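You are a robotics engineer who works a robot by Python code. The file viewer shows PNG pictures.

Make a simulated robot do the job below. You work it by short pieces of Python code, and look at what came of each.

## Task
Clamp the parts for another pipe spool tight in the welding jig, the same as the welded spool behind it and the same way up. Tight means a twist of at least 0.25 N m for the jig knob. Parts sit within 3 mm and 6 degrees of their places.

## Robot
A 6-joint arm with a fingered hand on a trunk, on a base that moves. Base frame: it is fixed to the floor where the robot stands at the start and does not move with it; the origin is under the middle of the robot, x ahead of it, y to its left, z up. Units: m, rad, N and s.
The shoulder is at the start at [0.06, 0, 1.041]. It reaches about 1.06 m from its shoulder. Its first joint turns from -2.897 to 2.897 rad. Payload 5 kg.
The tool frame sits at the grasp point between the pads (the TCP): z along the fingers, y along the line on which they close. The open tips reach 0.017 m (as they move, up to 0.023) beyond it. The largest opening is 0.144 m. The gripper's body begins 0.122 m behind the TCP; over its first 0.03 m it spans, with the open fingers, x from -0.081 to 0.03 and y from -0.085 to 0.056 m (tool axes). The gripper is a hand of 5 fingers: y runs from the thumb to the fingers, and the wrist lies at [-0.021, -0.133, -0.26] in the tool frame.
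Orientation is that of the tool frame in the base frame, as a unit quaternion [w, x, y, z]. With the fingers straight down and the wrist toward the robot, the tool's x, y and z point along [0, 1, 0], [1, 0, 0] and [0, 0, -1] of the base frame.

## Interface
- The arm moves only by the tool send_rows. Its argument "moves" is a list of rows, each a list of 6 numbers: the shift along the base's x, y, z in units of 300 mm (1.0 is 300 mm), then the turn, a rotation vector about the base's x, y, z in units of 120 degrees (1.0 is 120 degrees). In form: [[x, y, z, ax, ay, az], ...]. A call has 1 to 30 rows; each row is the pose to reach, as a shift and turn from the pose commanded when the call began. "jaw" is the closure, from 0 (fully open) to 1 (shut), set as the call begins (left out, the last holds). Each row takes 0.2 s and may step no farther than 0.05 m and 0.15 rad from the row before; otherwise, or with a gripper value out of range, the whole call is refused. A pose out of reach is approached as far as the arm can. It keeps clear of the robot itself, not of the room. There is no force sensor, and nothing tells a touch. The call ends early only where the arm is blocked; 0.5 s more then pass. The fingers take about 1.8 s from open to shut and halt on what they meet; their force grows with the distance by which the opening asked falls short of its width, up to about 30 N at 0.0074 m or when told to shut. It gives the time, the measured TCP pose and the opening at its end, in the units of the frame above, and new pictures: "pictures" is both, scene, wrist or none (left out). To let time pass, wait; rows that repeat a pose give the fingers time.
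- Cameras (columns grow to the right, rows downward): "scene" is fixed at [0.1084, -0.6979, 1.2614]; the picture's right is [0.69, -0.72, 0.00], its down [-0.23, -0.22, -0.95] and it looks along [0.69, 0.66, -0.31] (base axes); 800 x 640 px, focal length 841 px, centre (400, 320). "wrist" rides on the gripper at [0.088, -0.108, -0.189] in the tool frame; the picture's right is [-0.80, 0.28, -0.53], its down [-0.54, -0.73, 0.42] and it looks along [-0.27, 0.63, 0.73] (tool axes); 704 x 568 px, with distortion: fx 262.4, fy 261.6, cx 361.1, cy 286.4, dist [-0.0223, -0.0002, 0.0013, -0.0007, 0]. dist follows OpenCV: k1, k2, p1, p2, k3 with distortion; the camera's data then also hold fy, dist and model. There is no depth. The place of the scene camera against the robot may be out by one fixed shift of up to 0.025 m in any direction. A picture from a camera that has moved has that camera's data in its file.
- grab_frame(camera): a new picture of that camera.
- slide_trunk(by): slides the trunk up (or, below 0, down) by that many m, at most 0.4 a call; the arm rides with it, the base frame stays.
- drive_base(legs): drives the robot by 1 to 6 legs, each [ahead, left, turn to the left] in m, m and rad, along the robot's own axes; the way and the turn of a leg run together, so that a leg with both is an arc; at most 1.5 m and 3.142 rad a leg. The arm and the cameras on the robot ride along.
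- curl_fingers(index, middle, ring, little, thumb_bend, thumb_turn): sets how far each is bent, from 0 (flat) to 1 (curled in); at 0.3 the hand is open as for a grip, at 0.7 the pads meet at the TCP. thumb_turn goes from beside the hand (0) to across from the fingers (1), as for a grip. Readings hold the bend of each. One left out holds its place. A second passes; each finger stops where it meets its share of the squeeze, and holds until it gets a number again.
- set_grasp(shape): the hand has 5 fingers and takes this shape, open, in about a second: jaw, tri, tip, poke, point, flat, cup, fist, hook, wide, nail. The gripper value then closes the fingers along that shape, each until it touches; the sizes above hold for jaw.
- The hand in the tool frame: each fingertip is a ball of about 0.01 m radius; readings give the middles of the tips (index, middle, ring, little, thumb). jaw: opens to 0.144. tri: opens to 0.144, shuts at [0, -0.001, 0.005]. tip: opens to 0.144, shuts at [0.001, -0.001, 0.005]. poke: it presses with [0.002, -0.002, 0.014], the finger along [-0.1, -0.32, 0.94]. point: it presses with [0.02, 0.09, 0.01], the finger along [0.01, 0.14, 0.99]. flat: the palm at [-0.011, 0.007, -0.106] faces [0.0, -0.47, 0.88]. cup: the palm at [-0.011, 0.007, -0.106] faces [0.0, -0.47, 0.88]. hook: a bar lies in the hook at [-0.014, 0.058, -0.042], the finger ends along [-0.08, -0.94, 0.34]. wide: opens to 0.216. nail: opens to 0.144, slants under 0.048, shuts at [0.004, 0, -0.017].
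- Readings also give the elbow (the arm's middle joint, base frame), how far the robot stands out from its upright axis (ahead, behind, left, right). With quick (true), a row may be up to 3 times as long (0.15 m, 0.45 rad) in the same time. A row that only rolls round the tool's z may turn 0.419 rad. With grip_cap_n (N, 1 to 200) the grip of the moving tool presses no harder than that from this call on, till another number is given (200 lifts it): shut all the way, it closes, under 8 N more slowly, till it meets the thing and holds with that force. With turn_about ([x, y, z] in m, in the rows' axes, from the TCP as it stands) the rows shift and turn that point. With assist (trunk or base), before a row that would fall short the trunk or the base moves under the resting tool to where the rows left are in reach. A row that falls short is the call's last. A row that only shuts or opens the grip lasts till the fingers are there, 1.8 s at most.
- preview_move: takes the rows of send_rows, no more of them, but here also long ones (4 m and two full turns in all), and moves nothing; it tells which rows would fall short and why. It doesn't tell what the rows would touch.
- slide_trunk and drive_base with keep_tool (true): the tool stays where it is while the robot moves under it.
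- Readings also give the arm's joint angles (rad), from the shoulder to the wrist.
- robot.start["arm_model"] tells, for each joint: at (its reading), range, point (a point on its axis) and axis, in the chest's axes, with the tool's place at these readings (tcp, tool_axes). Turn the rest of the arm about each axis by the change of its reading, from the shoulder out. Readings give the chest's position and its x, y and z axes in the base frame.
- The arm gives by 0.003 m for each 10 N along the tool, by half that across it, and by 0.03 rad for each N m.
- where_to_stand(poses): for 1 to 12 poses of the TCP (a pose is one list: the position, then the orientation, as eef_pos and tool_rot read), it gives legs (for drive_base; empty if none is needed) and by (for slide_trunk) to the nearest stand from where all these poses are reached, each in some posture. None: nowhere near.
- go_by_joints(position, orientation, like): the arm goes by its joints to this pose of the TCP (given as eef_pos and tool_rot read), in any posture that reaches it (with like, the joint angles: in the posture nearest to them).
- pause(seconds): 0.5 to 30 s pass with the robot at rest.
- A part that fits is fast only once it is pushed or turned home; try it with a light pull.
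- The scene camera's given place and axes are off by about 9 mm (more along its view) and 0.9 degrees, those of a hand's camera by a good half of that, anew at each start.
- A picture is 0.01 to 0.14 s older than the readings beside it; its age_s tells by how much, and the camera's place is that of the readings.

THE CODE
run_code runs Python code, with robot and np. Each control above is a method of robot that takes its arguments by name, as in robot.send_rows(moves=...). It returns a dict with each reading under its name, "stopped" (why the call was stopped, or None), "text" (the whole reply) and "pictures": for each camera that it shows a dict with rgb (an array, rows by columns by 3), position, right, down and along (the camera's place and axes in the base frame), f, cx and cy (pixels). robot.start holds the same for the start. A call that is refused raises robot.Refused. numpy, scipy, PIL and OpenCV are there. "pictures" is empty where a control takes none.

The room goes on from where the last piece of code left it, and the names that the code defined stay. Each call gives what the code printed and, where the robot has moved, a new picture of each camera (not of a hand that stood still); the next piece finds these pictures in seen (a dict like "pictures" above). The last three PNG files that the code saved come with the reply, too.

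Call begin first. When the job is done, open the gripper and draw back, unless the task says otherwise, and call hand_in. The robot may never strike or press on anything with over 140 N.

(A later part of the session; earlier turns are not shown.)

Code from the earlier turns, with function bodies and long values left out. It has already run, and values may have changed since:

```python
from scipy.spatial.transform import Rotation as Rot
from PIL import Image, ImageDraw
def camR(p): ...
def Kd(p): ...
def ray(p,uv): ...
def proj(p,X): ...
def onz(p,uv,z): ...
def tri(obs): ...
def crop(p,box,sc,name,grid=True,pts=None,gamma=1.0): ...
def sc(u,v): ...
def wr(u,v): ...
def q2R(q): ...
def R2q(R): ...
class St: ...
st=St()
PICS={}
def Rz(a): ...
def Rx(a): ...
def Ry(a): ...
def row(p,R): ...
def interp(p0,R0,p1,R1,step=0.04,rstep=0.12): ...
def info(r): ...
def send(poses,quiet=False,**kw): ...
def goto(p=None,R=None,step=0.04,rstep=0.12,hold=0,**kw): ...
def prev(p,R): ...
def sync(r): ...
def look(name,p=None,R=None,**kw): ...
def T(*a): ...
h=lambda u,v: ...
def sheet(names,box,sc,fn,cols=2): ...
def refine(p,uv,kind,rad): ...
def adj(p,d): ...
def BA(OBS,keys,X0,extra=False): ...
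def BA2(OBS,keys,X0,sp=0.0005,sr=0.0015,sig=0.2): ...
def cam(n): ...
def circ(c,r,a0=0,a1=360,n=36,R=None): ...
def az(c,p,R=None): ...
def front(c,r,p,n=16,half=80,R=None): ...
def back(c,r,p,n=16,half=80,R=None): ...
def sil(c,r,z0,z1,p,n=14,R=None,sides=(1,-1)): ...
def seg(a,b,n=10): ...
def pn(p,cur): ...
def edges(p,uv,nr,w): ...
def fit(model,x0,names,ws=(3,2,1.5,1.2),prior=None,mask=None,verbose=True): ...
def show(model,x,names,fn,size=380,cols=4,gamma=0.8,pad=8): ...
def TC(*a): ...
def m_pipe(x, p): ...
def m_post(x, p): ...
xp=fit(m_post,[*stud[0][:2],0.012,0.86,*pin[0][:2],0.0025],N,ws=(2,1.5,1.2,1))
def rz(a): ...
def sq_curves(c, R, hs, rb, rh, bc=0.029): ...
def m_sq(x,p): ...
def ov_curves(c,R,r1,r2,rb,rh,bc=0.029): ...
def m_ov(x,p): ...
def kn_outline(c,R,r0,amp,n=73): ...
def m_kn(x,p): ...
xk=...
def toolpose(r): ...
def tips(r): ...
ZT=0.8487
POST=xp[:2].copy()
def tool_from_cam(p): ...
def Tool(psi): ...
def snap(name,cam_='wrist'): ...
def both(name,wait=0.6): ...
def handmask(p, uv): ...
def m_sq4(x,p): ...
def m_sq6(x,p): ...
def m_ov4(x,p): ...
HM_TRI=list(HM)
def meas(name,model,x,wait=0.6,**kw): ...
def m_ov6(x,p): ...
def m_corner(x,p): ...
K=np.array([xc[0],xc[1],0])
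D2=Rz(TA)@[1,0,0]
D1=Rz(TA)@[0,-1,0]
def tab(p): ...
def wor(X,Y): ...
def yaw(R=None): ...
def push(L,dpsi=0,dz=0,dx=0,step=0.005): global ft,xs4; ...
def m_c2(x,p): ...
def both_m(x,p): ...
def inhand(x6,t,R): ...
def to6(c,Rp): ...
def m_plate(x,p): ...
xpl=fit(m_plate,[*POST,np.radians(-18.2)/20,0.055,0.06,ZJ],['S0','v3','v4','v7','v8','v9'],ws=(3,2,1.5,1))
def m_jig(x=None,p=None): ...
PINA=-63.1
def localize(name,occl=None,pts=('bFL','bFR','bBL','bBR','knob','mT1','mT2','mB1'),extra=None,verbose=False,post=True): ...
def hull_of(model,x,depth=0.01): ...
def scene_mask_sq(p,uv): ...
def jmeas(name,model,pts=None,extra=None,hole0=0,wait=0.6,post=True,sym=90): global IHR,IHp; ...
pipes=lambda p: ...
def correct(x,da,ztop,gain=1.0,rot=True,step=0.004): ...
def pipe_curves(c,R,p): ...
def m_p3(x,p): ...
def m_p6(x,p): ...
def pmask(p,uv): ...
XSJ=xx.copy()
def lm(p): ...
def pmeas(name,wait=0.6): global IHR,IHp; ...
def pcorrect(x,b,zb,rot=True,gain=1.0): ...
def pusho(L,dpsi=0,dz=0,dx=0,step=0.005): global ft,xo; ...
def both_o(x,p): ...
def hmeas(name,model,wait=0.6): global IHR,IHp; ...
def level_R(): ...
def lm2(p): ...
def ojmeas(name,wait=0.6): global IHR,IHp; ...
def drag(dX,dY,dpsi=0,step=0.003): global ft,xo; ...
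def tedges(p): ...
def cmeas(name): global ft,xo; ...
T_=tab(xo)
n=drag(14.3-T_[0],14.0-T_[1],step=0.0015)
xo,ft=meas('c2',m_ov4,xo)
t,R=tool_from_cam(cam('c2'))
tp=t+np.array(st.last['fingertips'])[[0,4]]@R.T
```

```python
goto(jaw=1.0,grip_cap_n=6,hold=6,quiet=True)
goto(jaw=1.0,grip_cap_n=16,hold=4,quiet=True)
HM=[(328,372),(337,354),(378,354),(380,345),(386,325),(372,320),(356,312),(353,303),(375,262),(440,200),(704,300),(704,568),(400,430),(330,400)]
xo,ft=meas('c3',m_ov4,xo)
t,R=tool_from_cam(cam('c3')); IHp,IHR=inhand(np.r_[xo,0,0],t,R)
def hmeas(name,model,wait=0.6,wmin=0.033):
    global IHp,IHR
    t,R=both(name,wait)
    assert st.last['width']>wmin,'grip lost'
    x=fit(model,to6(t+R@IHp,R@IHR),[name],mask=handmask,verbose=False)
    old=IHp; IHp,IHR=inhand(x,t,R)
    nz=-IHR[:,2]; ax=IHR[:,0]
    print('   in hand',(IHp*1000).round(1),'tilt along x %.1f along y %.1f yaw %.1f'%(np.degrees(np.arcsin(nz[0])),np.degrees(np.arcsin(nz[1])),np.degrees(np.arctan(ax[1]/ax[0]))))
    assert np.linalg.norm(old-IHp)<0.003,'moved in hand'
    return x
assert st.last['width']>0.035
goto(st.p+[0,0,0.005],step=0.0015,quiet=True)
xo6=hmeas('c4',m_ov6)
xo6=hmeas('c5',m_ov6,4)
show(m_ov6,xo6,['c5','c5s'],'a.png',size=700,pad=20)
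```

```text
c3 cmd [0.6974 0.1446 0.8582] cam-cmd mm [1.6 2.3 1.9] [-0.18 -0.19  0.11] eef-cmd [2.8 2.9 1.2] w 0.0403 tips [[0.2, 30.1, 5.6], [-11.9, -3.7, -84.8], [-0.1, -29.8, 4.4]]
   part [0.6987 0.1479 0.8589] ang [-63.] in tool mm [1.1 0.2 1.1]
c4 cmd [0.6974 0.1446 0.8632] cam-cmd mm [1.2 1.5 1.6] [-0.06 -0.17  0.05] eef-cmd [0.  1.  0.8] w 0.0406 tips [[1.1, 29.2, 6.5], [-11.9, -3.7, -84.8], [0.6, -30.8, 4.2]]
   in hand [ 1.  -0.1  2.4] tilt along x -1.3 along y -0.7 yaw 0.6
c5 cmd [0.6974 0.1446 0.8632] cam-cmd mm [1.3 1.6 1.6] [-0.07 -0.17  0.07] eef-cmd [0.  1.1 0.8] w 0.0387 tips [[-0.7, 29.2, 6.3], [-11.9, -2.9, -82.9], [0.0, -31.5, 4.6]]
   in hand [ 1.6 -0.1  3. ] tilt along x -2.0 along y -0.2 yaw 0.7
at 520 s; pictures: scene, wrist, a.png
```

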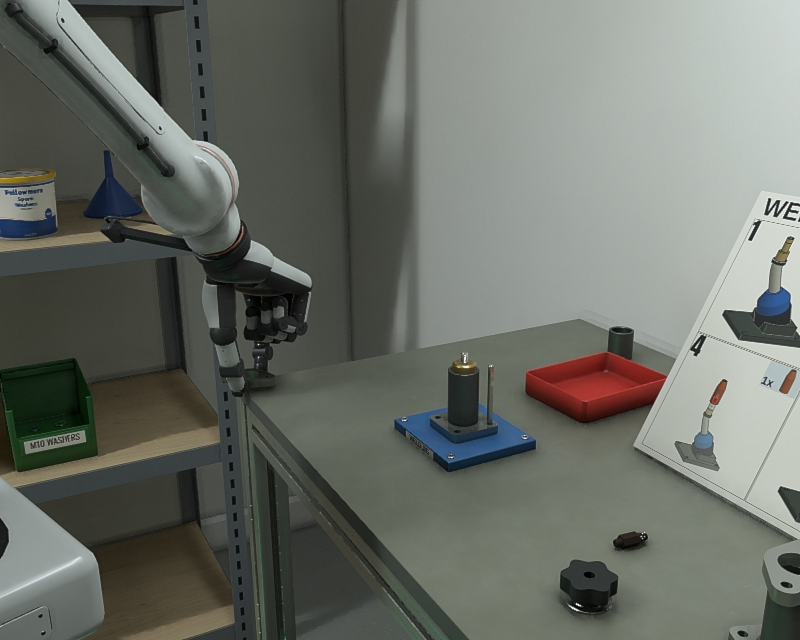

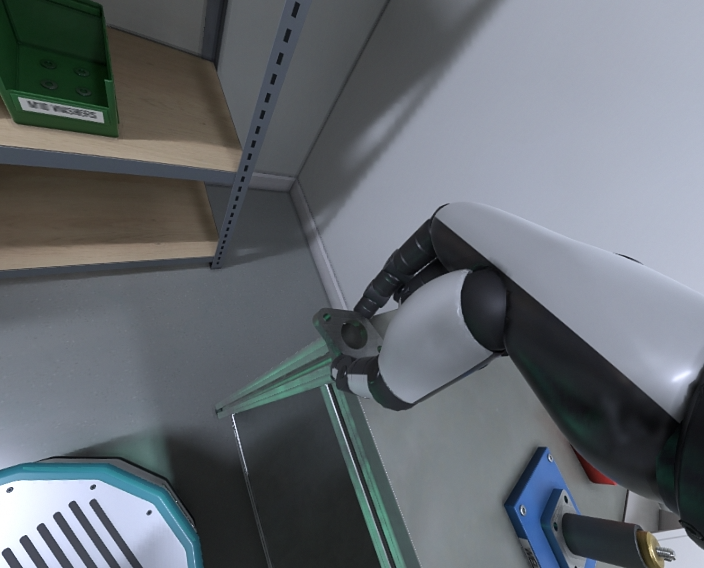

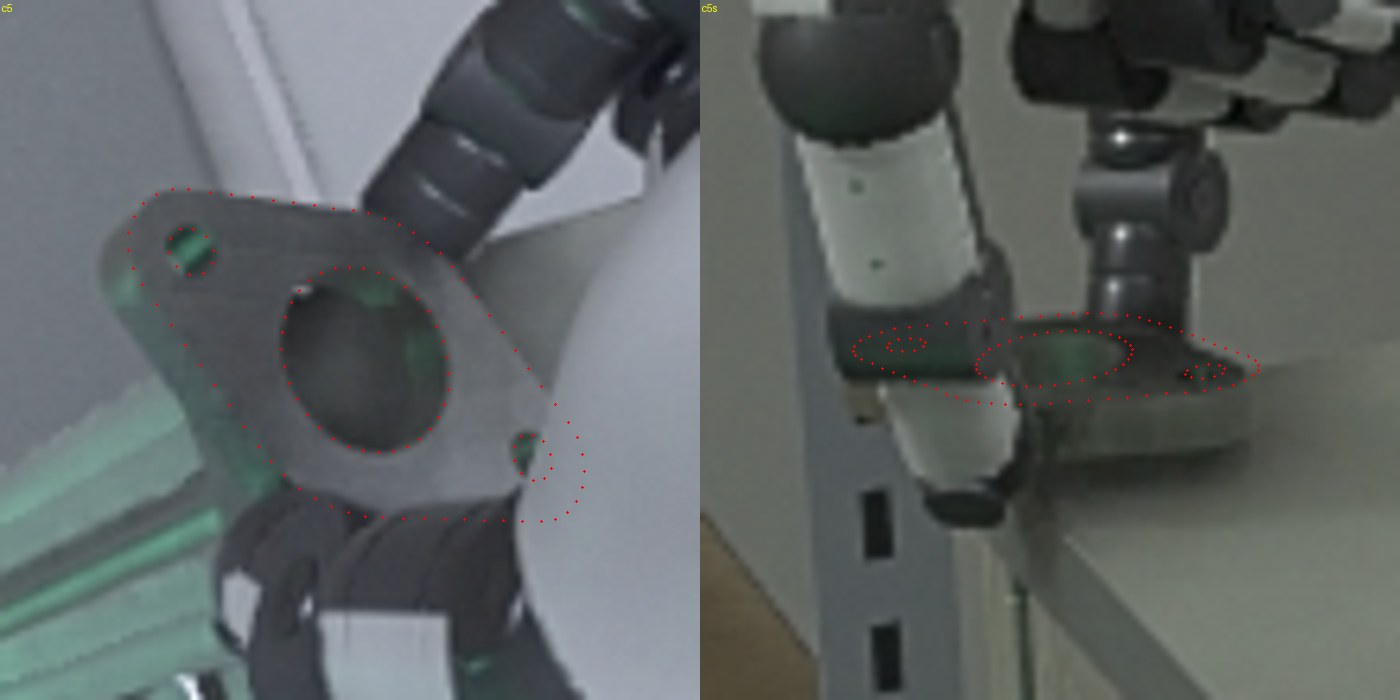

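```python
for i in range(5):
    xo6=hmeas('c6',m_ov6,1.0)
    if IHp[2]>0.0045: break
```

```text
c6 cmd [0.6974 0.1446 0.8632] cam-cmd mm [1.3 1.6 1.6] [-0.07 -0.17  0.07] eef-cmd [0.  1.1 0.8] w 0.0387 tips [[-0.7, 29.2, 6.3], [-11.9, -2.9, -82.9], [0.0, -31.5, 4.6]]
   in hand [ 1.7 -0.3  2.8] tilt along x -2.1 along y -0.4 yaw 0.7
c6 cmd [0.6974 0.1446 0.8632] cam-cmd mm [1.3 1.6 1.6] [-0.07 -0.17  0.07] eef-cmd [0.  1.1 0.8] w 0.0387 tips [[-0.7, 29.2, 6.3], [-11.9, -2.9, -82.9], [0.0, -31.5, 4.6]]
   in hand [ 1.7 -0.2  2.9] tilt along x -2.1 along y -0.3 yaw 0.7
c6 cmd [0.6974 0.1446 0.8632] cam-cmd mm [1.3 1.6 1.6] [-0.07 -0.17  0.07] eef-cmd [0.  1.1 0.8] w 0.0387 tips [[-0.7, 29.2, 6.3], [-11.9, -2.9, -82.9], [0.0, -31.5, 4.6]]
   in hand [ 1.8 -0.3  2.7] tilt along x -2.1 along y -0.4 yaw 0.7
c6 cmd [0.6974 0.1446 0.8632] cam-cmd mm [1.3 1.6 1.6] [-0.07 -0.17  0.07] eef-cmd [0.  1.1 0.8] w 0.0387 tips [[-0.7, 29.2, 6.3], [-11.9, -2.9, -82.9], [0.0, -31.5, 4.6]]
   in hand [ 1.7 -0.2  2.8] tilt along x -2.1 along y -0.3 yaw 0.6
c6 cmd [0.6974 0.1446 0.8632] cam-cmd mm [1.3 1.6 1.6] [-0.07 -0.17  0.07] eef-cmd [0.  1.1 0.8] w 0.0387 tips [[-0.7, 29.2, 6.3], [-11.9, -2.9, -82.9], [0.0, -31.5, 4.6]]
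   in hand [ 1.7 -0.2  2.8] tilt along x -2.1 along y -0.4 yaw 0.6
at 525 s; pictures: scene, wrist
```

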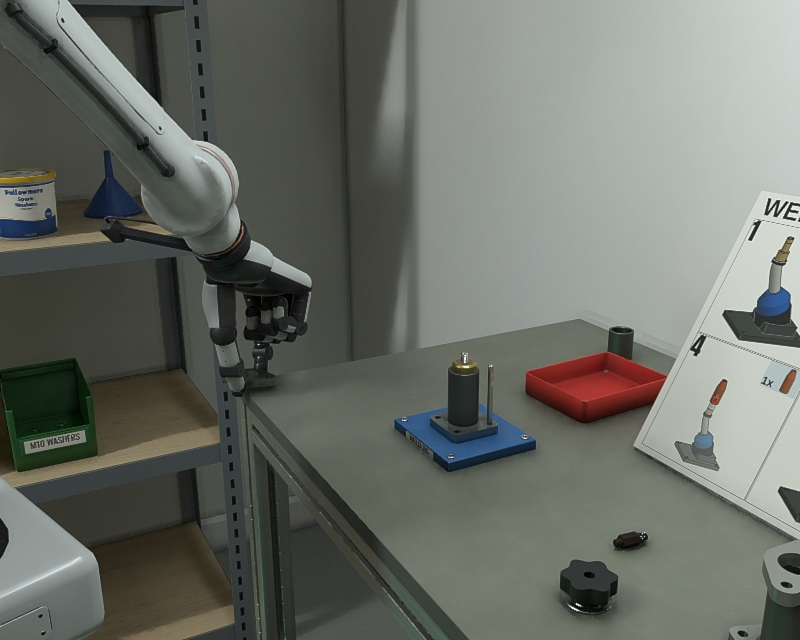

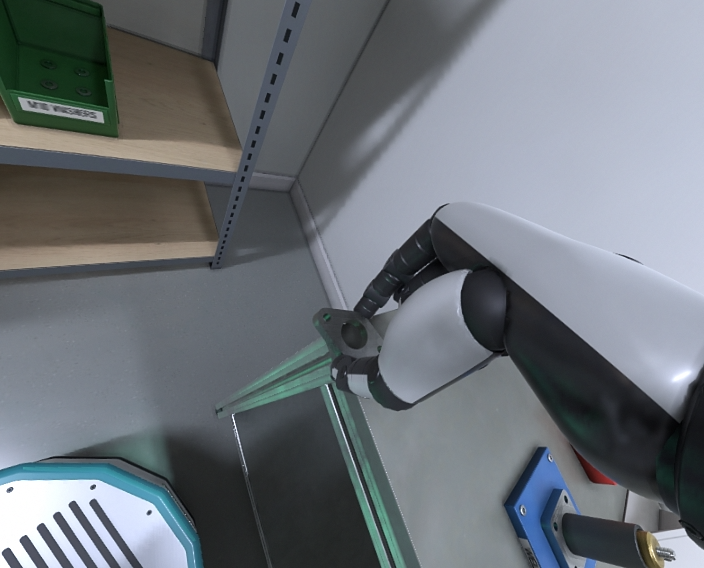

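```python
goto(st.p+[0,0,0.007],step=0.002,quiet=True)
goto(st.p+D1*0.035+D2*0.035,step=0.006,quiet=True)
xo6=hmeas('d0',m_ov6)
goto(st.p+D1*0.09+D2*0.06,step=0.01,quiet=True)
xo6=hmeas('d1',m_ov6)
Rg=Rz(PINA)@IHR.T; print(yaw(Rg),np.degrees(Rot.from_matrix(Rg@st.R.T).as_rotvec()))
goto(st.p+[0,0,0.003],Rg,rstep=0.02,quiet=True)
xo6=hmeas('d2',m_ov6,2)
```

```text
d0 cmd [0.7199 0.1005 0.8702] cam-cmd mm [-0.9  1.9  0.9] [-0.18 -0.05  0.01] eef-cmd [0.9 2.4 1.8] w 0.0398 tips [[-0.5, 29.3, 4.9], [-11.9, -2.9, -82.9], [-0.1, -29.4, 4.0]]
   in hand [2.  0.2 1.5] tilt along x -1.4 along y -1.1 yaw 0.1
d1 cmd [ 0.7492 -0.0036  0.8702] cam-cmd mm [1.4 1.2 1.8] [-0.24 -0.11 -0.  ] eef-cmd [1.3 1.8 2.8] w 0.0398 tips [[-0.5, 29.3, 4.9], [-11.9, -2.9, -82.9], [-0.1, -29.4, 4.0]]
   in hand [2.1 0.2 1.6] tilt along x -1.4 along y -0.9 yaw -0.0
26.899271791852403 [ 1.6282 -0.1666  0.7626]
d2 cmd [ 0.7492 -0.0036  0.8732] cam-cmd mm [-0.   1.7  1.9] [-0.2   0.03  0.07] eef-cmd [1.1 2.1 2.9] w 0.0398 tips [[-0.5, 29.3, 4.9], [-11.9, -2.9, -82.9], [-0.1, -29.4, 4.0]]
   in hand [ 2.3 -0.   1.2] tilt along x -1.4 along y -1.2 yaw -0.1
at 535 s; pictures: scene, wrist
```

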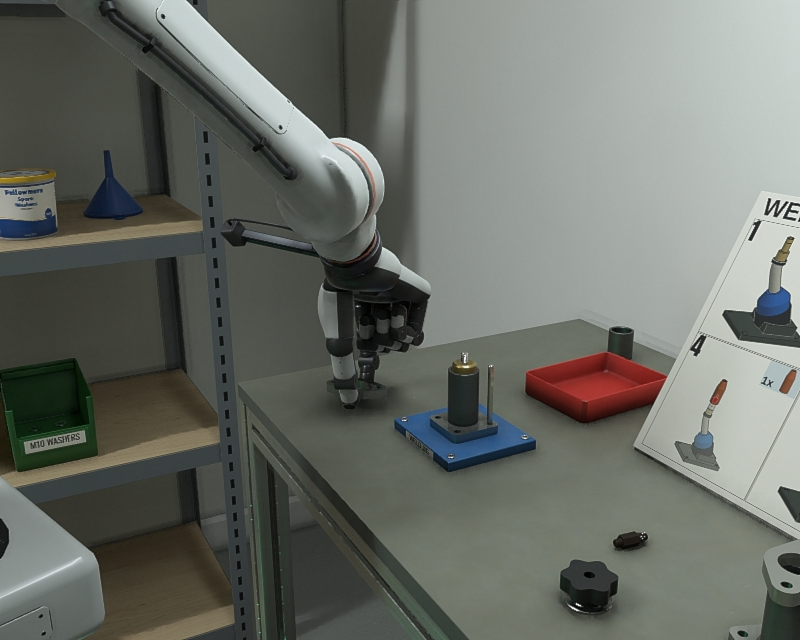

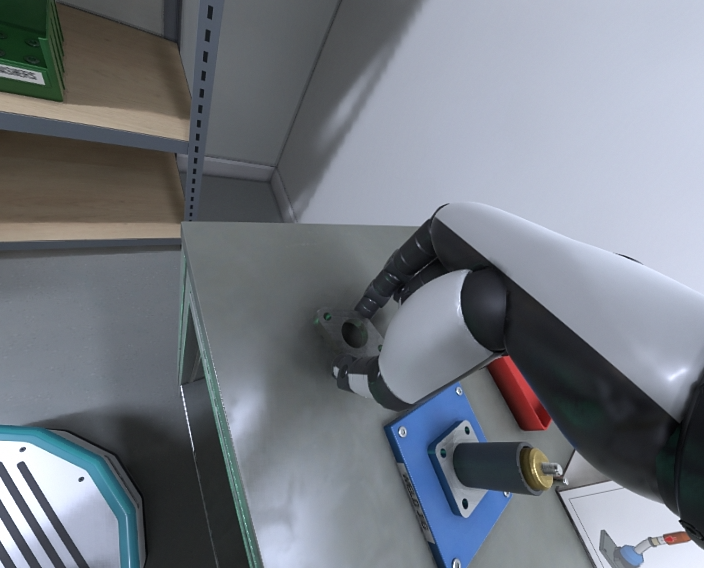

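```python
def ojmeas(name,wait=0.6):
    global IHp,IHR
    t,R=both(name,wait)
    assert st.last['width']>0.033,'grip lost'
    x=to6(t+R@IHp,R@IHR)
    occ=np.r_[hull_of(m_ov6,x),circ([*POST,0.87],0.0167)]
    localize(name,occ,extra=lm2,verbose=True,post=False)
    t,R=tool_from_cam(cam(name)); x=to6(t+R@IHp,R@IHR)
    xw=fit(m_ov6,x,[name],mask=handmask,verbose=False)
    x=fit(m_ov6,xw,[name,name+'s'],mask=pmask,verbose=False,ws=(1.5,1.2,1))
    for lab,y in (('wrist',xw),('both ',x)):
        da=(np.degrees(y[3]*20)-PINA+90)%180-90
        Rp=Rot.from_rotvec([y[4]*20,y[5]*20,0]).as_matrix()@rz(y[3]*20)
        b=y[:3]+Rp@[0,0,-0.01]; hb=y[:3]+Rp@[0.029,0,-0.01]
        print('   %s bore off'%lab,((b[:2]-POST)*1000).round(2),'hole off',((hb[:2]-POST-0.029*Rz(PINA)[:2,0])*1000).round(2),'top z %.4f'%y[2],'dang %.2f'%da,'tilt',np.degrees(y[4:]*20).round(2))
    IHp,IHR=inhand(x,t,R); print('   in hand',(IHp*1000).round(2))
    return x,da
goto(np.r_[st.p[:2],0.976],step=0.012,quiet=True)
xo6=hmeas('d3',m_ov6)
goto(np.r_[POST-[0.0007,0.0017]-(st.R@IHp)[:2],0.976],step=0.012,quiet=True)
goto(np.r_[st.p[:2],0.967],step=0.004,quiet=True)
xo6,da=ojmeas('e0')
show(lambda x,p:m_ov6(x,p)+m_plate(xpl,p),xo6,['e0','e0s'],'a.png',size=700,pad=6)
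```

```text
d3 cmd [ 0.7492 -0.0036  0.976 ] cam-cmd mm [0.9 2.7 1.7] [-0.09  0.01 -0.  ] eef-cmd [2.3 3.9 1.2] w 0.0398 tips [[-0.5, 29.3, 4.9], [-11.9, -2.9, -82.9], [-0.1, -29.4, 4.0]]
   in hand [1.8 0.8 2.8] tilt along x -2.1 along y -0.1 yaw 0.8
e0 cmd [ 0.7637 -0.1585  0.967 ] cam-cmd mm [0.8 0.2 1.3] [-0.09  0.05  0.16] eef-cmd [0.4 1.3 2. ] w 0.0398 tips [[-0.5, 29.3, 4.9], [-11.9, -2.9, -82.9], [-0.1, -29.4, 4.0]]
   loc [-1.05 -0.49 -0.62] [-0.01 -0.01  0.02] [('bFL', [-0.0, -0.1]), ('bFR', [-0.1, -0.1])]
   wrist bore off [-1.32 -0.37] hole off [-1.29 -0.35] top z 0.9665 dang 0.07 tilt [-0.25 -0.27]
   both  bore off [-1.46 -0.3 ] hole off [-1.48 -0.31] top z 0.9664 dang -0.05 tilt [-0.23  0.06]
   in hand [2.34 0.34 1.97]
at 543 s; pictures: scene, wrist, a.png
```

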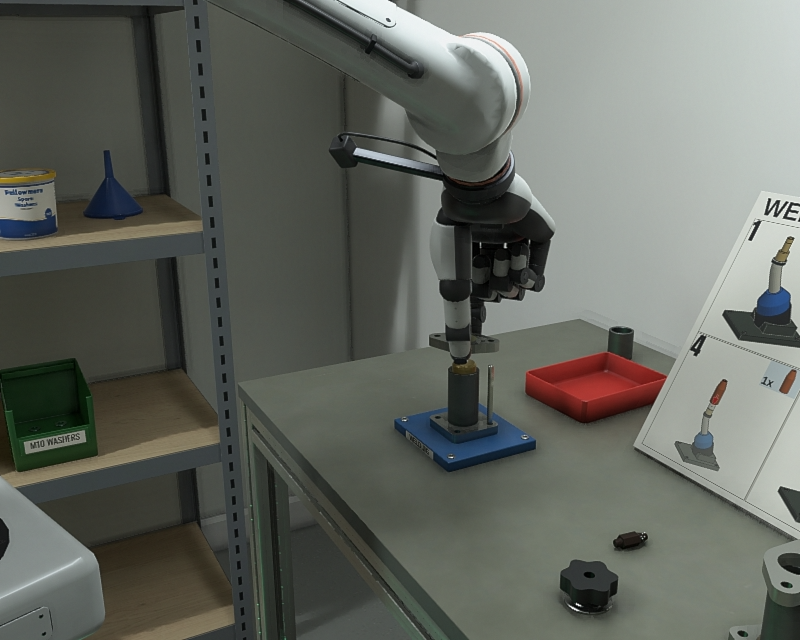

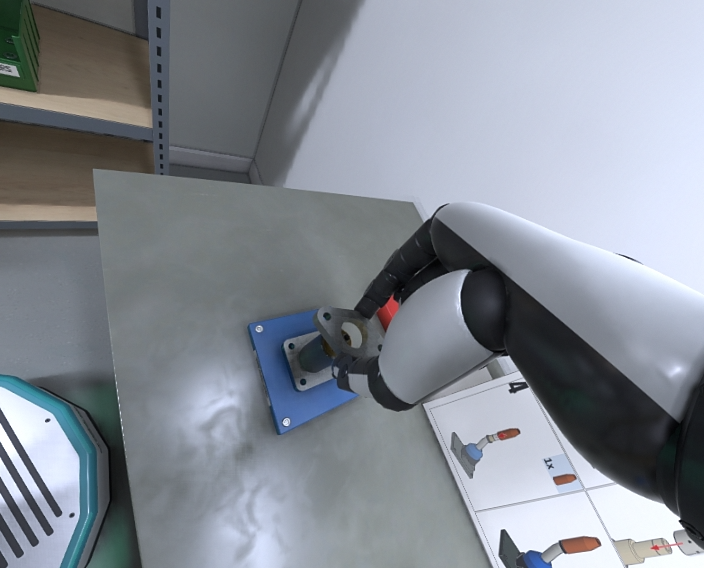

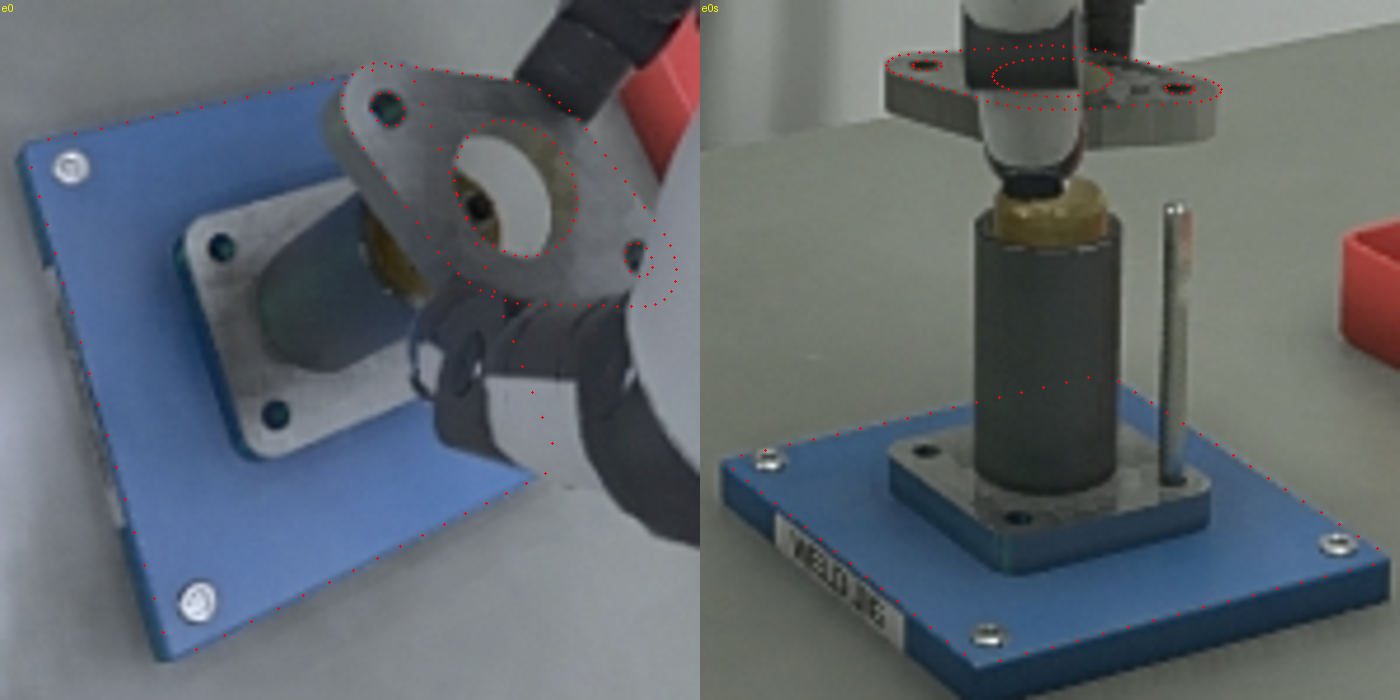

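```python
goto(st.p+np.r_[(POST-xo6[:2])*0.8,0],quiet=True)
goto(st.p+[0,0,0.9518-xo6[2]],step=0.003,quiet=True)
xo6,da=ojmeas('e1')
for i in range(4):
    if np.linalg.norm(xo6[:2]-POST)<0.00045: break
    goto(st.p+np.r_[(POST-xo6[:2])*0.8,0],quiet=True)
    xo6,da=ojmeas('e1')
show(lambda x,p:m_ov6(x,p)+m_post(xp,p)[3:],xo6,['e1','e1s'],'a.png',size=700,pad=6)
```

```text
e1 cmd [ 0.7648 -0.1583  0.9524] cam-cmd mm [2.  3.  1.8] [-0.08 -0.03  0.04] eef-cmd [-0.   1.9  2.5] w 0.0398 tips [[-0.5, 29.3, 4.9], [-11.9, -2.9, -82.9], [-0.1, -29.4, 4.0]]
   loc [-0.41  0.97 -1.43] [-0.03 -0.02 -0.03] [('bFL', [-0.0, -0.1]), ('bFR', [0.1, -0.4])]
   wrist bore off [0.7  0.88] hole off [0.65 0.86] top z 0.9520 dang -0.11 tilt [-0.81 -0.28]
   both  bore off [-0.17  1.02] hole off [-0.09  1.06] top z 0.9529 dang 0.18 tilt [-0.47  0.49]
   in hand [2.48 0.24 1.63]
e1 cmd [ 0.7649 -0.1592  0.9524] cam-cmd mm [2.4 0.3 2.4] [-0.1  -0.11  0.07] eef-cmd [ 1.4 -0.1  1.9] w 0.0398 tips [[-0.5, 29.3, 4.9], [-11.9, -2.9, -82.9], [-0.1, -29.4, 4.0]]
   loc [-1.8   0.6  -1.05] [-0.04 -0.03 -0.02] [('bFL', [-0.1, -0.1]), ('bFR', [0.0, -0.2])]
   wrist bore off [ 0.61 -1.45] hole off [ 0.53 -1.49] top z 0.9520 dang -0.17 tilt [-0.79 -0.42]
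   both  bore off [-0.07 -1.32] hole off [ 0.05 -1.26] top z 0.9526 dang 0.25 tilt [-0.23  0.23]
   in hand [2.42 0.28 1.7 ]
e1 cmd [ 0.7649 -0.1582  0.9524] cam-cmd mm [0.3 1.4 0.6] [-0.09 -0.02  0.17] eef-cmd [0.1 2.2 2.5] w 0.0398 tips [[-0.5, 29.3, 4.9], [-11.9, -2.9, -82.9], [-0.1, -29.4, 4.0]]
   loc [ 0.29 -0.17 -1.05] [-0.02  0.01  0.01] [('bFL', [-0.0, -0.2]), ('bFR', [0.0, -0.1])]
   wrist bore off [ 0.14 -0.09] hole off [ 0.08 -0.12] top z 0.9518 dang -0.13 tilt [-0.87 -0.25]
   both  bore off [-0.46  0.08] hole off [-0.3   0.16] top z 0.9524 dang 0.34 tilt [-0.22  0.33]
   in hand [2.43 0.26 1.68]
at 547 s; pictures: scene, wrist, a.png
```

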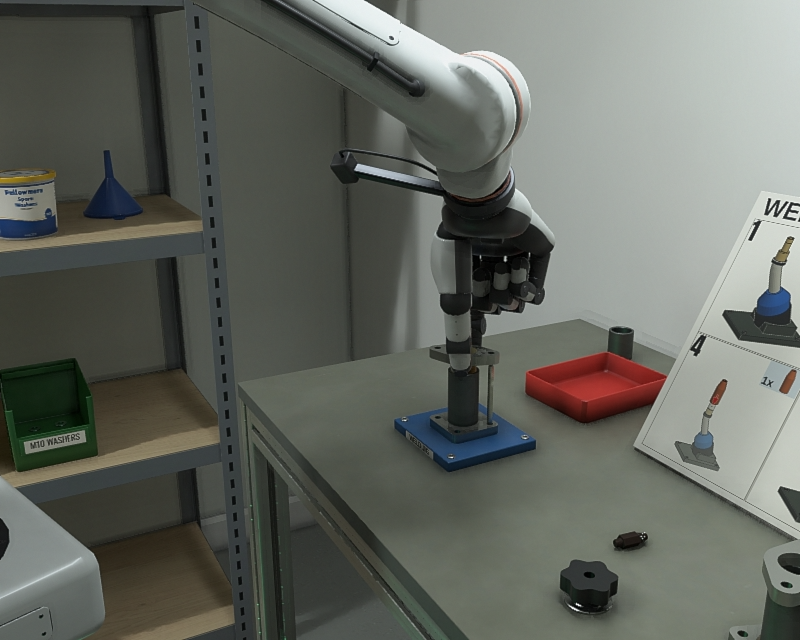

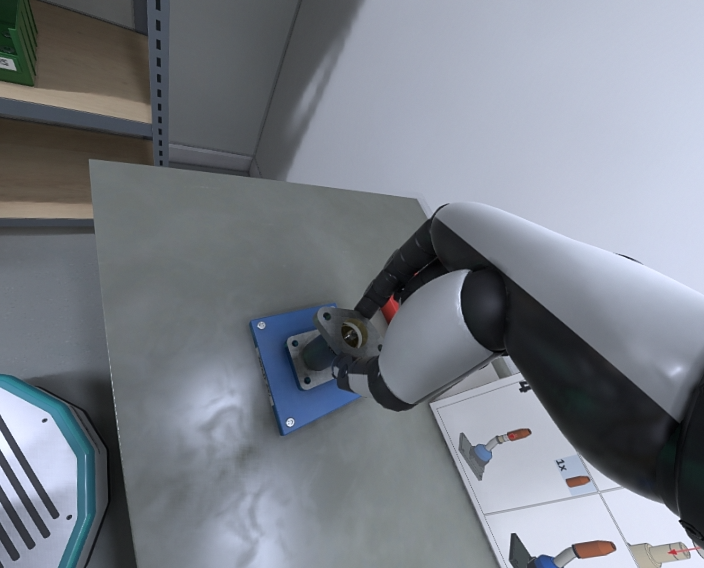

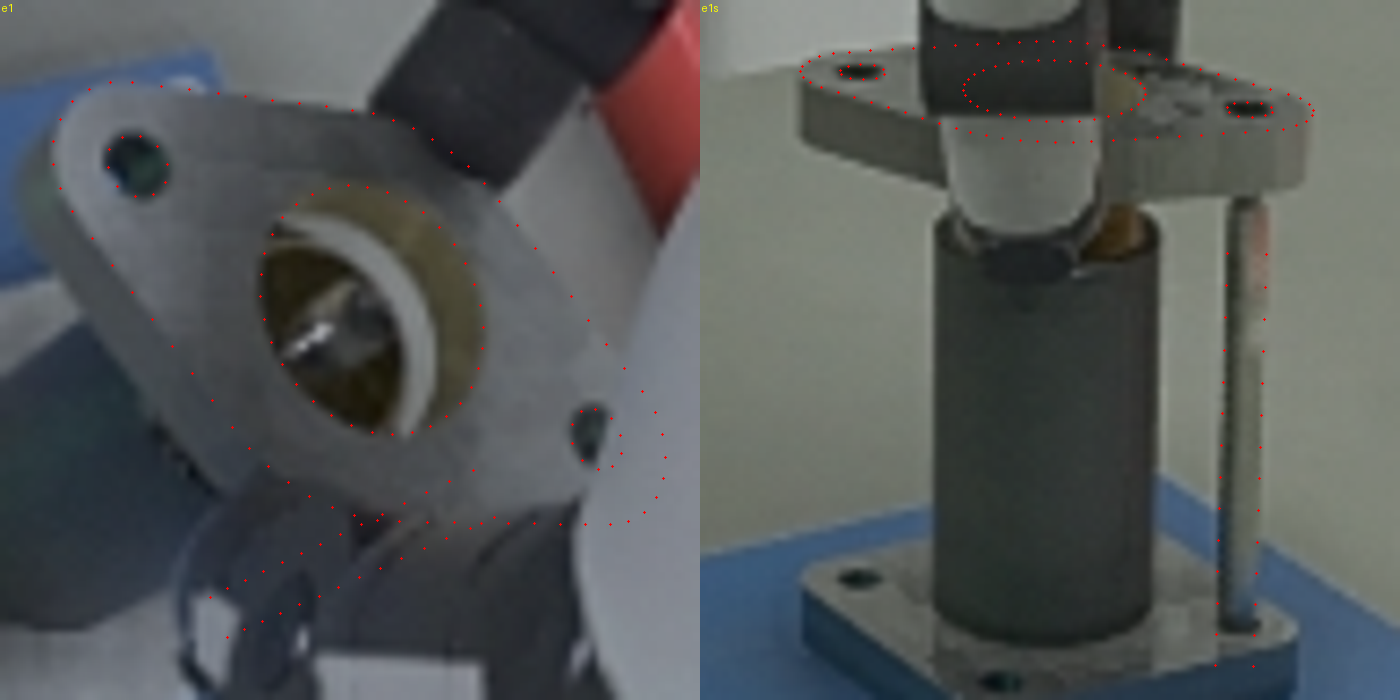

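```python
goto(st.p+[0.0001,0,-0.006],step=0.001,quiet=True)
xo6,da=ojmeas('e2')
show(lambda x,p:m_ov6(x,p)+m_post(xp,p)[3:],xo6,['e2','e2s'],'a.png',size=700,pad=6)
```

```text
e2 cmd [ 0.765  -0.1582  0.9464] cam-cmd mm [-0.4  1.5  0.1] [-0.07  0.06  0.08] eef-cmd [0.7 1.4 0.8] w 0.0392 tips [[-0.5, 29.3, 4.9], [-11.9, -2.9, -82.9], [1.9, -28.7, 4.1]]
   loc [ 1.21 -0.49 -0.08] [-0.    0.02 -0.01] [('bFL', [-0.0, -0.2]), ('bFR', [0.0, -0.1])]
   wrist bore off [0.81 0.19] hole off [ 0.26 -0.08] top z 0.9452 dang -1.21 tilt [-0.71 -0.23]
   both  bore off [0.03 0.3 ] hole off [-0.35  0.11] top z 0.9461 dang -0.84 tilt [-0.47  0.35]
   in hand [2.86 0.1  1.45]
at 550 s; pictures: scene, wrist, a.png
```

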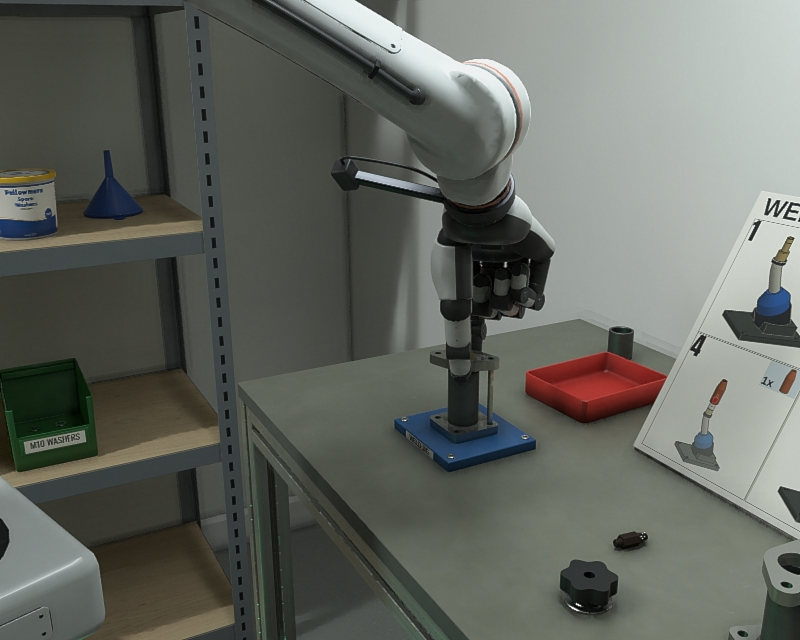

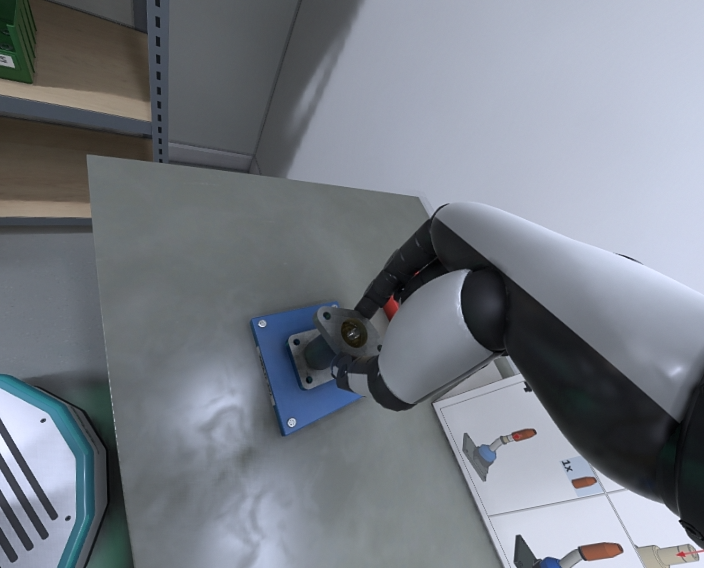

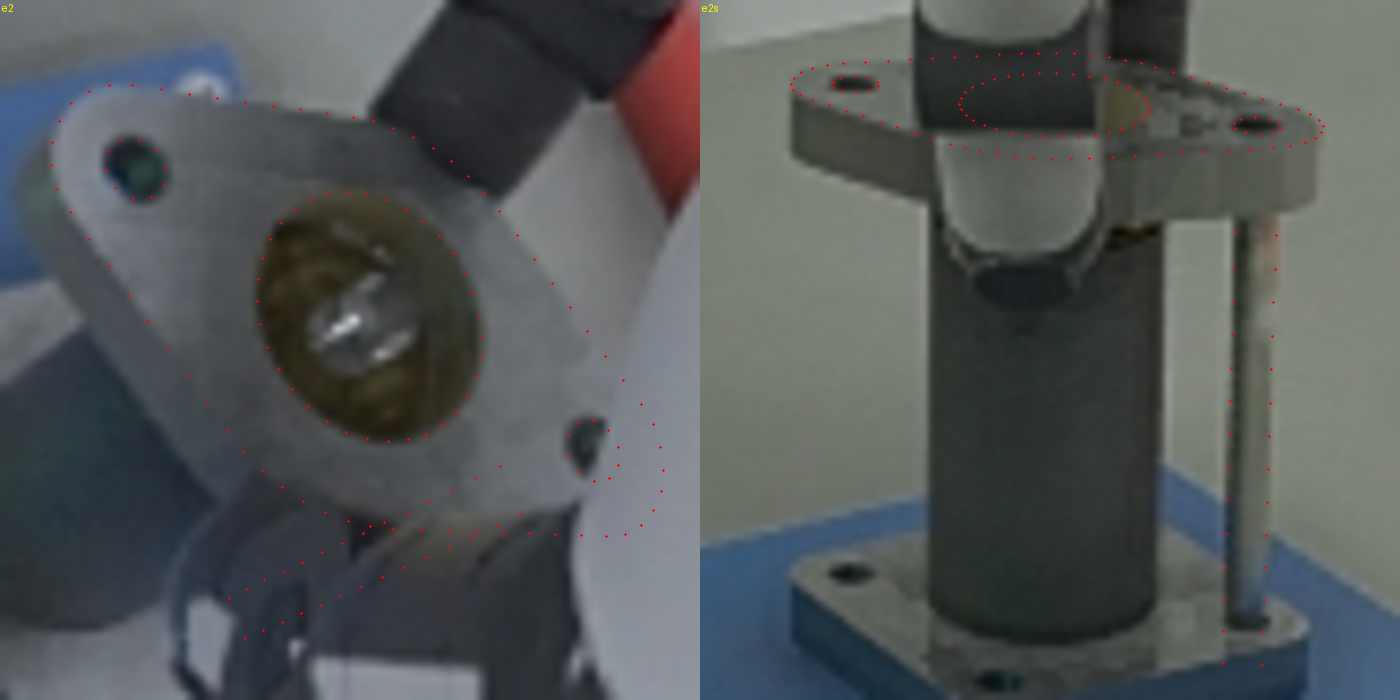

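```python
goto(st.p+[0,0,-0.0065],step=0.001,quiet=True)
xo6,da=ojmeas('e3')
if xo6[2]<0.9415:
    goto(jaw=0.6,hold=5,quiet=True,grip_cap_n=200)
    goto(st.p+[0,0,0.025],step=0.005,quiet=True)
    goto(np.r_[st.p[:2],1.0],Tool(0),step=0.015,quiet=True)
    HM=HM_TRI
    t,R=both('e4')
    localize('e4',np.r_[hull_of(m_ov6,xo6),circ([*POST,0.87],0.0167)],extra=lm2,verbose=True,post=False)
    xoj=fit(m_ov6,xo6,['e4','e4s'],mask=handmask); print((xoj[:2]-POST)*1000,xoj[2],np.degrees(xoj[3:]*20))
    crop(cam('e4s'),(390,330,550,470),7,'a.png',gamma=0.7)
    crop(cam('e4'),(230,290,380,440),6,'b.png',gamma=0.7)
```

```text
e3 cmd [ 0.765  -0.1582  0.9399] cam-cmd mm [0.8 1.2 2.5] [-0.02 -0.   -0.01] eef-cmd [1.9 2.2 3. ] w 0.0388 tips [[-0.5, 29.3, 4.9], [-11.9, -2.9, -82.9], [-0.4, -29.4, 4.7]]
   loc [-0.54 -0.19 -0.17] [-0.01 -0.02 -0.04] [('bFL', [-0.1, -0.1]), ('bFR', [0.0, -0.2])]
   wrist bore off [0.06 0.3 ] hole off [0.07 0.3 ] top z 0.9408 dang 0.02 tilt [-0.49 -0.21]
   both  bore off [0.07 0.32] hole off [-0.02  0.28] top z 0.9407 dang -0.20 tilt [-0.52 -0.23]
   in hand [ 2.37 -0.02  1.63]
e4 cmd [ 0.765  -0.1582  1.    ] cam-cmd mm [1.  1.5 1.6] [-0.28 -0.03  0.13] eef-cmd [1.2 1.7 1.8] w 0.058 tips [[-0.1, 38.8, 6.0], [-12.3, -5.9, -67.5], [-0.1, -40.9, 3.9]]
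   loc [-0.42 -0.1  -0.31] [-0.04  0.03 -0.05] [('bFL', [0.1, -0.1]), ('bFR', [-0.2, 0.1]), ('bBL', [0.1, -0.0]), ('mT1', [0.1, -0.1])]
fit [ 0.7641 -0.1541  0.9406 -0.0548 -0.0001 -0.0001] med|r| 0.09 n 237
[-0.1621  0.6961] 0.9405792177639107 [-62.7835  -0.1189  -0.1154]
at 558 s; pictures: scene, wrist, a.png, b.png
```

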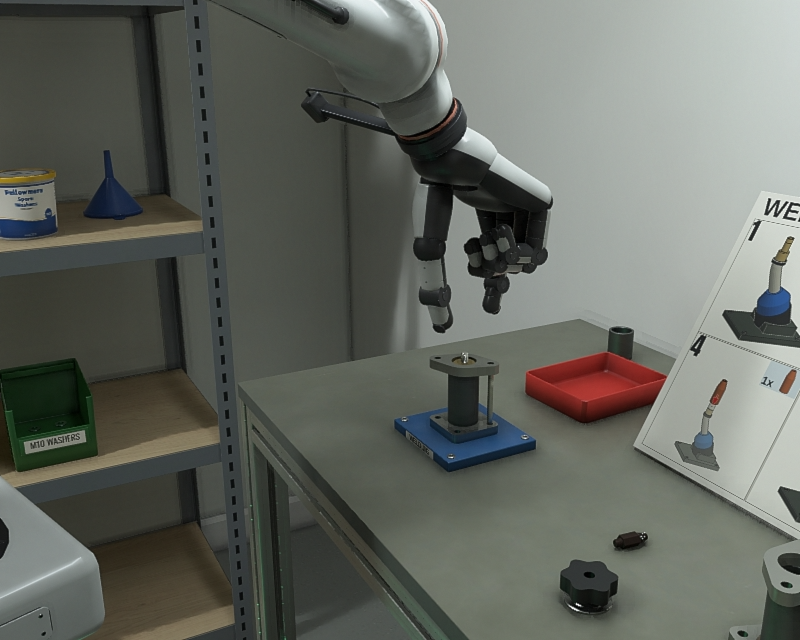

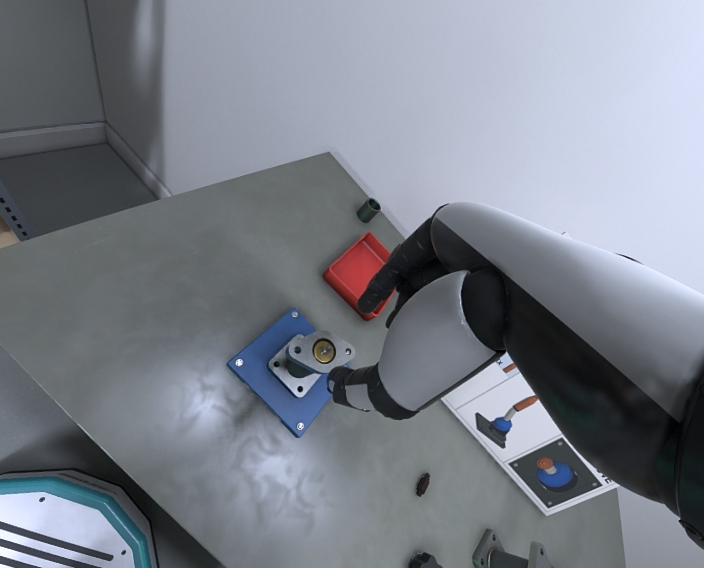

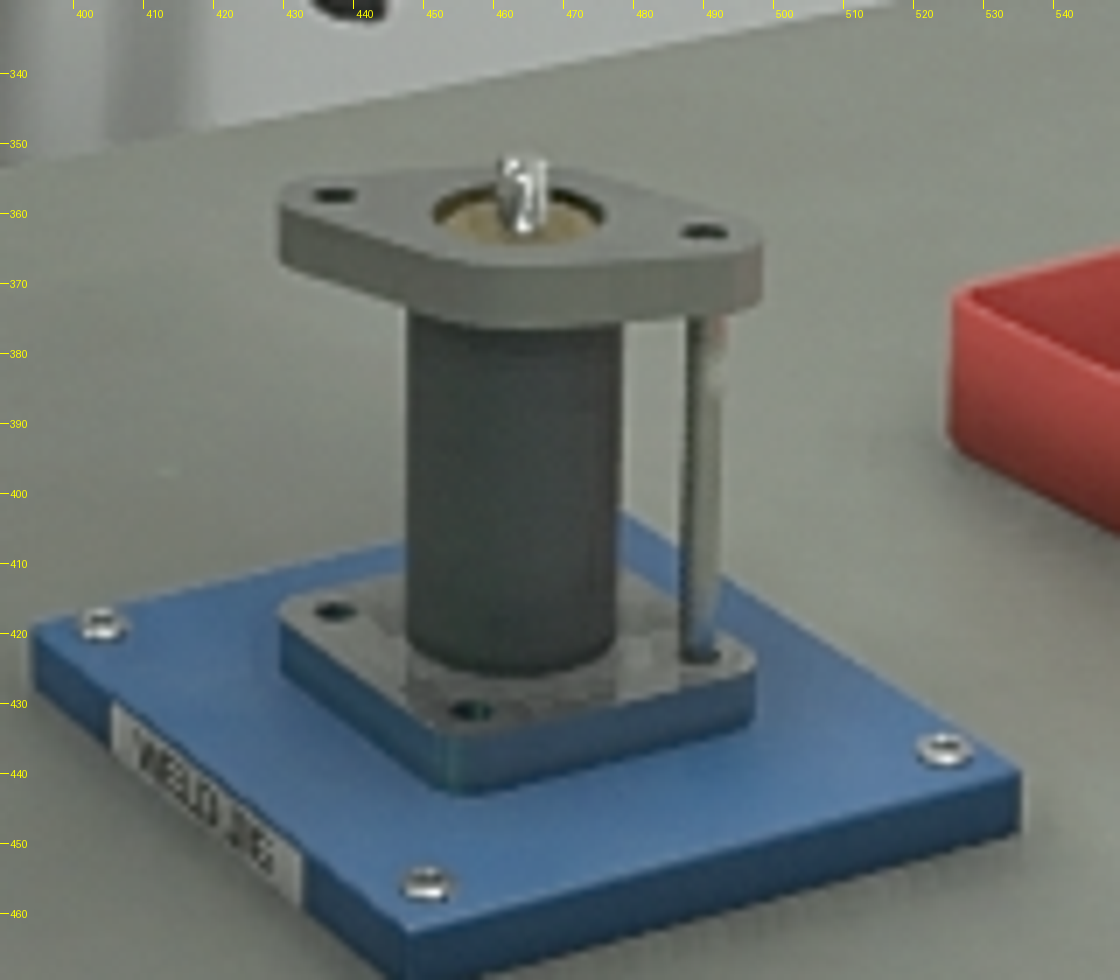

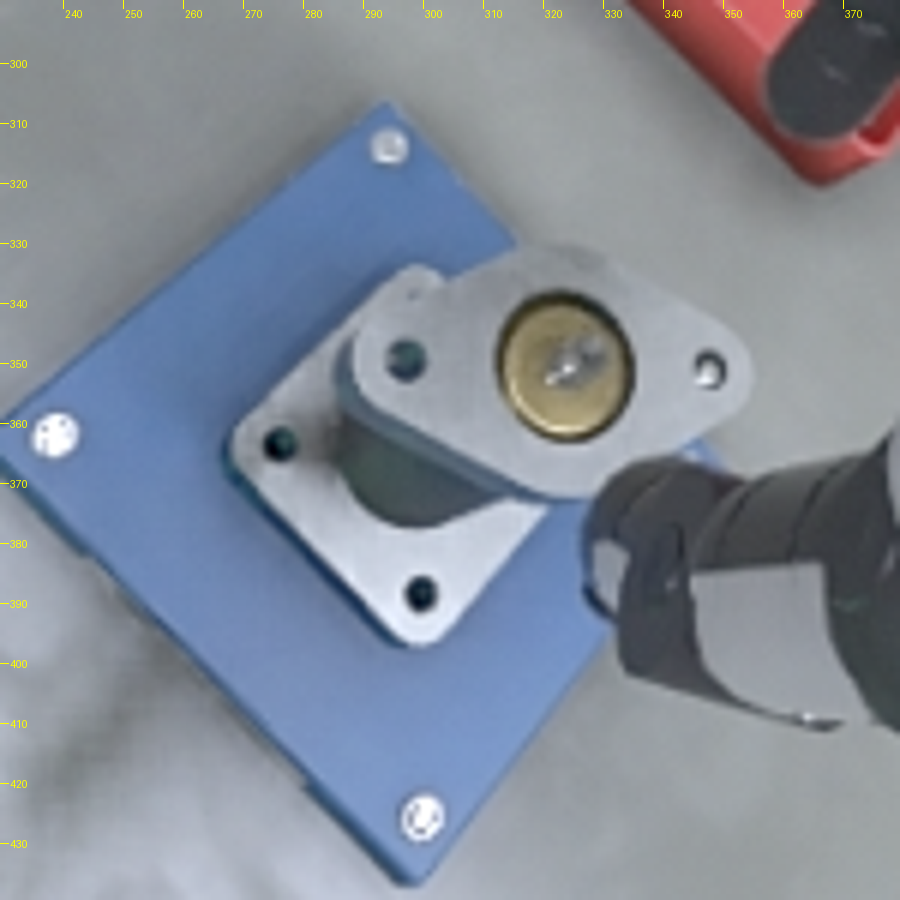

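```python
import inspect
print(list(PICS.keys()))
print(xk)
t,R=both('kA',0)
Image.fromarray(PICS['kA']['rgb']).save('a.png'); Image.fromarray(PICS['kAs']['rgb']).save('b.png')
```

```text
['v1', 'v2', 'v3', 'S0', 'W0', 'v4', 'v5', 'v6', 'v7', 'v7s', 'v8', 'v8s', 'v9', 'v9s', 'v10', 'v10s', 'tri55', 'tri70', 'nail55', 'nail70', 'hs', 'hw', 'q1', 'q1s', 'q2', 'q2s', 'q3', 'q3s', 'q4', 'q4s', 'q5', 'q5s', 'q6', 'q6s', 'q7', 'q7s', 'jaw58', 'wide60', 'wide72', 'tip58', 'nail50', 'cu30', 'cu20', 'cu65', 'cu72', 'cu76', 'cu80', 'q8', 'q8s', 'q9_866', 'q9_866s', 'q9_864', 'q9_864s', 'q9_862', 'q9_862s', 'q9_860', 'q9_860s', 'q10', 'q10s', 'q11', 'q11s', 'q12', 'q12s', 'n72', 'n66', 'n63', 'n60', 'n58', 'o1', 'o1s', 'o2', 'o2s', 'o3', 'o3s', 'o4', 'o4s', 'o5', 'o5s', 'o6', 'o6s', 'o7', 'o7s', 'o8', 'o8s', 'o9', 'o9s', 'o10', 'o10s', 'o11', 'o11s', 'c0', 'c0s', 'p0', 'p0s', 'p1', 'p1s', 'pp1', 'pp1s', 'pp2', 'pp2s', 'pp3', 'pp3s', 'pp4', 'pp4s', 'pp5', 'pp5s', 'pp6', 'pp6s', 'pp7', 'pp7s', 'pp8', 'pp8s', 'pp9', 'pp9s', 'pp10', 'pp10s', 'pp11', 'pp11s', 'g0', 'g0s', 'g1', 'g1s', 'g2', 'g2s', 'g3', 'g3s', 'g4', 'g4s', 'g5', 'g5s', 'g6', 'g6s', 'j0', 'j0s', 'j1', 'j1s', 'j2', 'j2s', 'j3', 'j3s', 'j4', 'j4s', 'j5', 'j5s', 'j6_898', 'j6_898s', 'j6_887', 'j6_887s', 'j6_879', 'j6_879s', 'j7', 'j7s', 'j8', 'j8s', 'j9', 'j9s', 'l0', 'l0s', 'l1', 'l1s', 'l2', 'l2s', 'l3', 'l3s', 'l4', 'l4s', 'k0', 'k0s', 'k1', 'k1s', 'k2', 'k2s', 'k3', 'k3s', 'k4', 'k4s', 'k5', 'k5s', 'k6', 'k6s', 'k7', 'k7s', 'u0', 'u0s', 'u1', 'u1s', 'u2', 'u2s', 'u3', 'u3s', 'u4', 'u4s', 'u5', 'u5s', 'u6', 'u6s', 'u7', 'u7s', 'u8', 'u8s', 'u9', 'u9s', 'u10', 'u10s', 'u11', 'u11s', 'u12', 'u12s', 'w0', 'w0s', 'w1', 'w1s', 'w2', 'w2s', 'pp12', 'pp12s', 'pp13', 'pp13s', 'pp14', 'pp14s', 'pp15', 'pp15s', 'pp16', 'pp16s',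 'pp17', 'pp17s', 'x0', 'x0s', 'x1', 'x1s', 'x2', 'x2s', 'x3', 'x3s', 'x4', 'x4s', 'x5', 'x5s', 'x6', 'x6s', 'x7', 'x7s', 'x8', 'x8s', 'x9', 'x9s', 'y0', 'y0s', 'y1', 'y1s', 'y2', 'y2s', 'z0', 'z0s', 'a0', 'a0s', 'a1', 'a1s', 'b0', 'b0s', 'b1', 'b1s', 'b2', 'b2s', 'pp18', 'pp18s', 'pp19', 'pp19s', 'pp20', 'pp20s', 'pp21', 'pp21s', 'pp22', 'pp22s', 'pp23', 'pp23s', 'c1', 'c1s', 'c2', 'c2s', 'c3', 'c3s', 'c4', 'c4s', 'c5', 'c5s', 'c6', 'c6s', 'd0', 'd0s', 'd1', 'd1s', 'd2', 'd2s', 'd3', 'd3s', 'e0', 'e0s', 'e1', 'e1s', 'e2', 'e2s', 'e3', 'e3s', 'e4', 'e4s']
[ 0.6131 -0.4092  0.8713  0.0317  0.0198 -0.002   0.0038]
kA cmd [ 0.765  -0.1582  1.    ] cam-cmd mm [1.  1.5 1.6] [-0.28 -0.03  0.13] eef-cmd [1.2 1.7 1.8] w 0.058 tips [[-0.1, 38.8, 6.0], [-12.3, -5.9, -67.5], [-0.1, -40.9, 3.9]]
at 558 s; pictures: a.png, b.png
```

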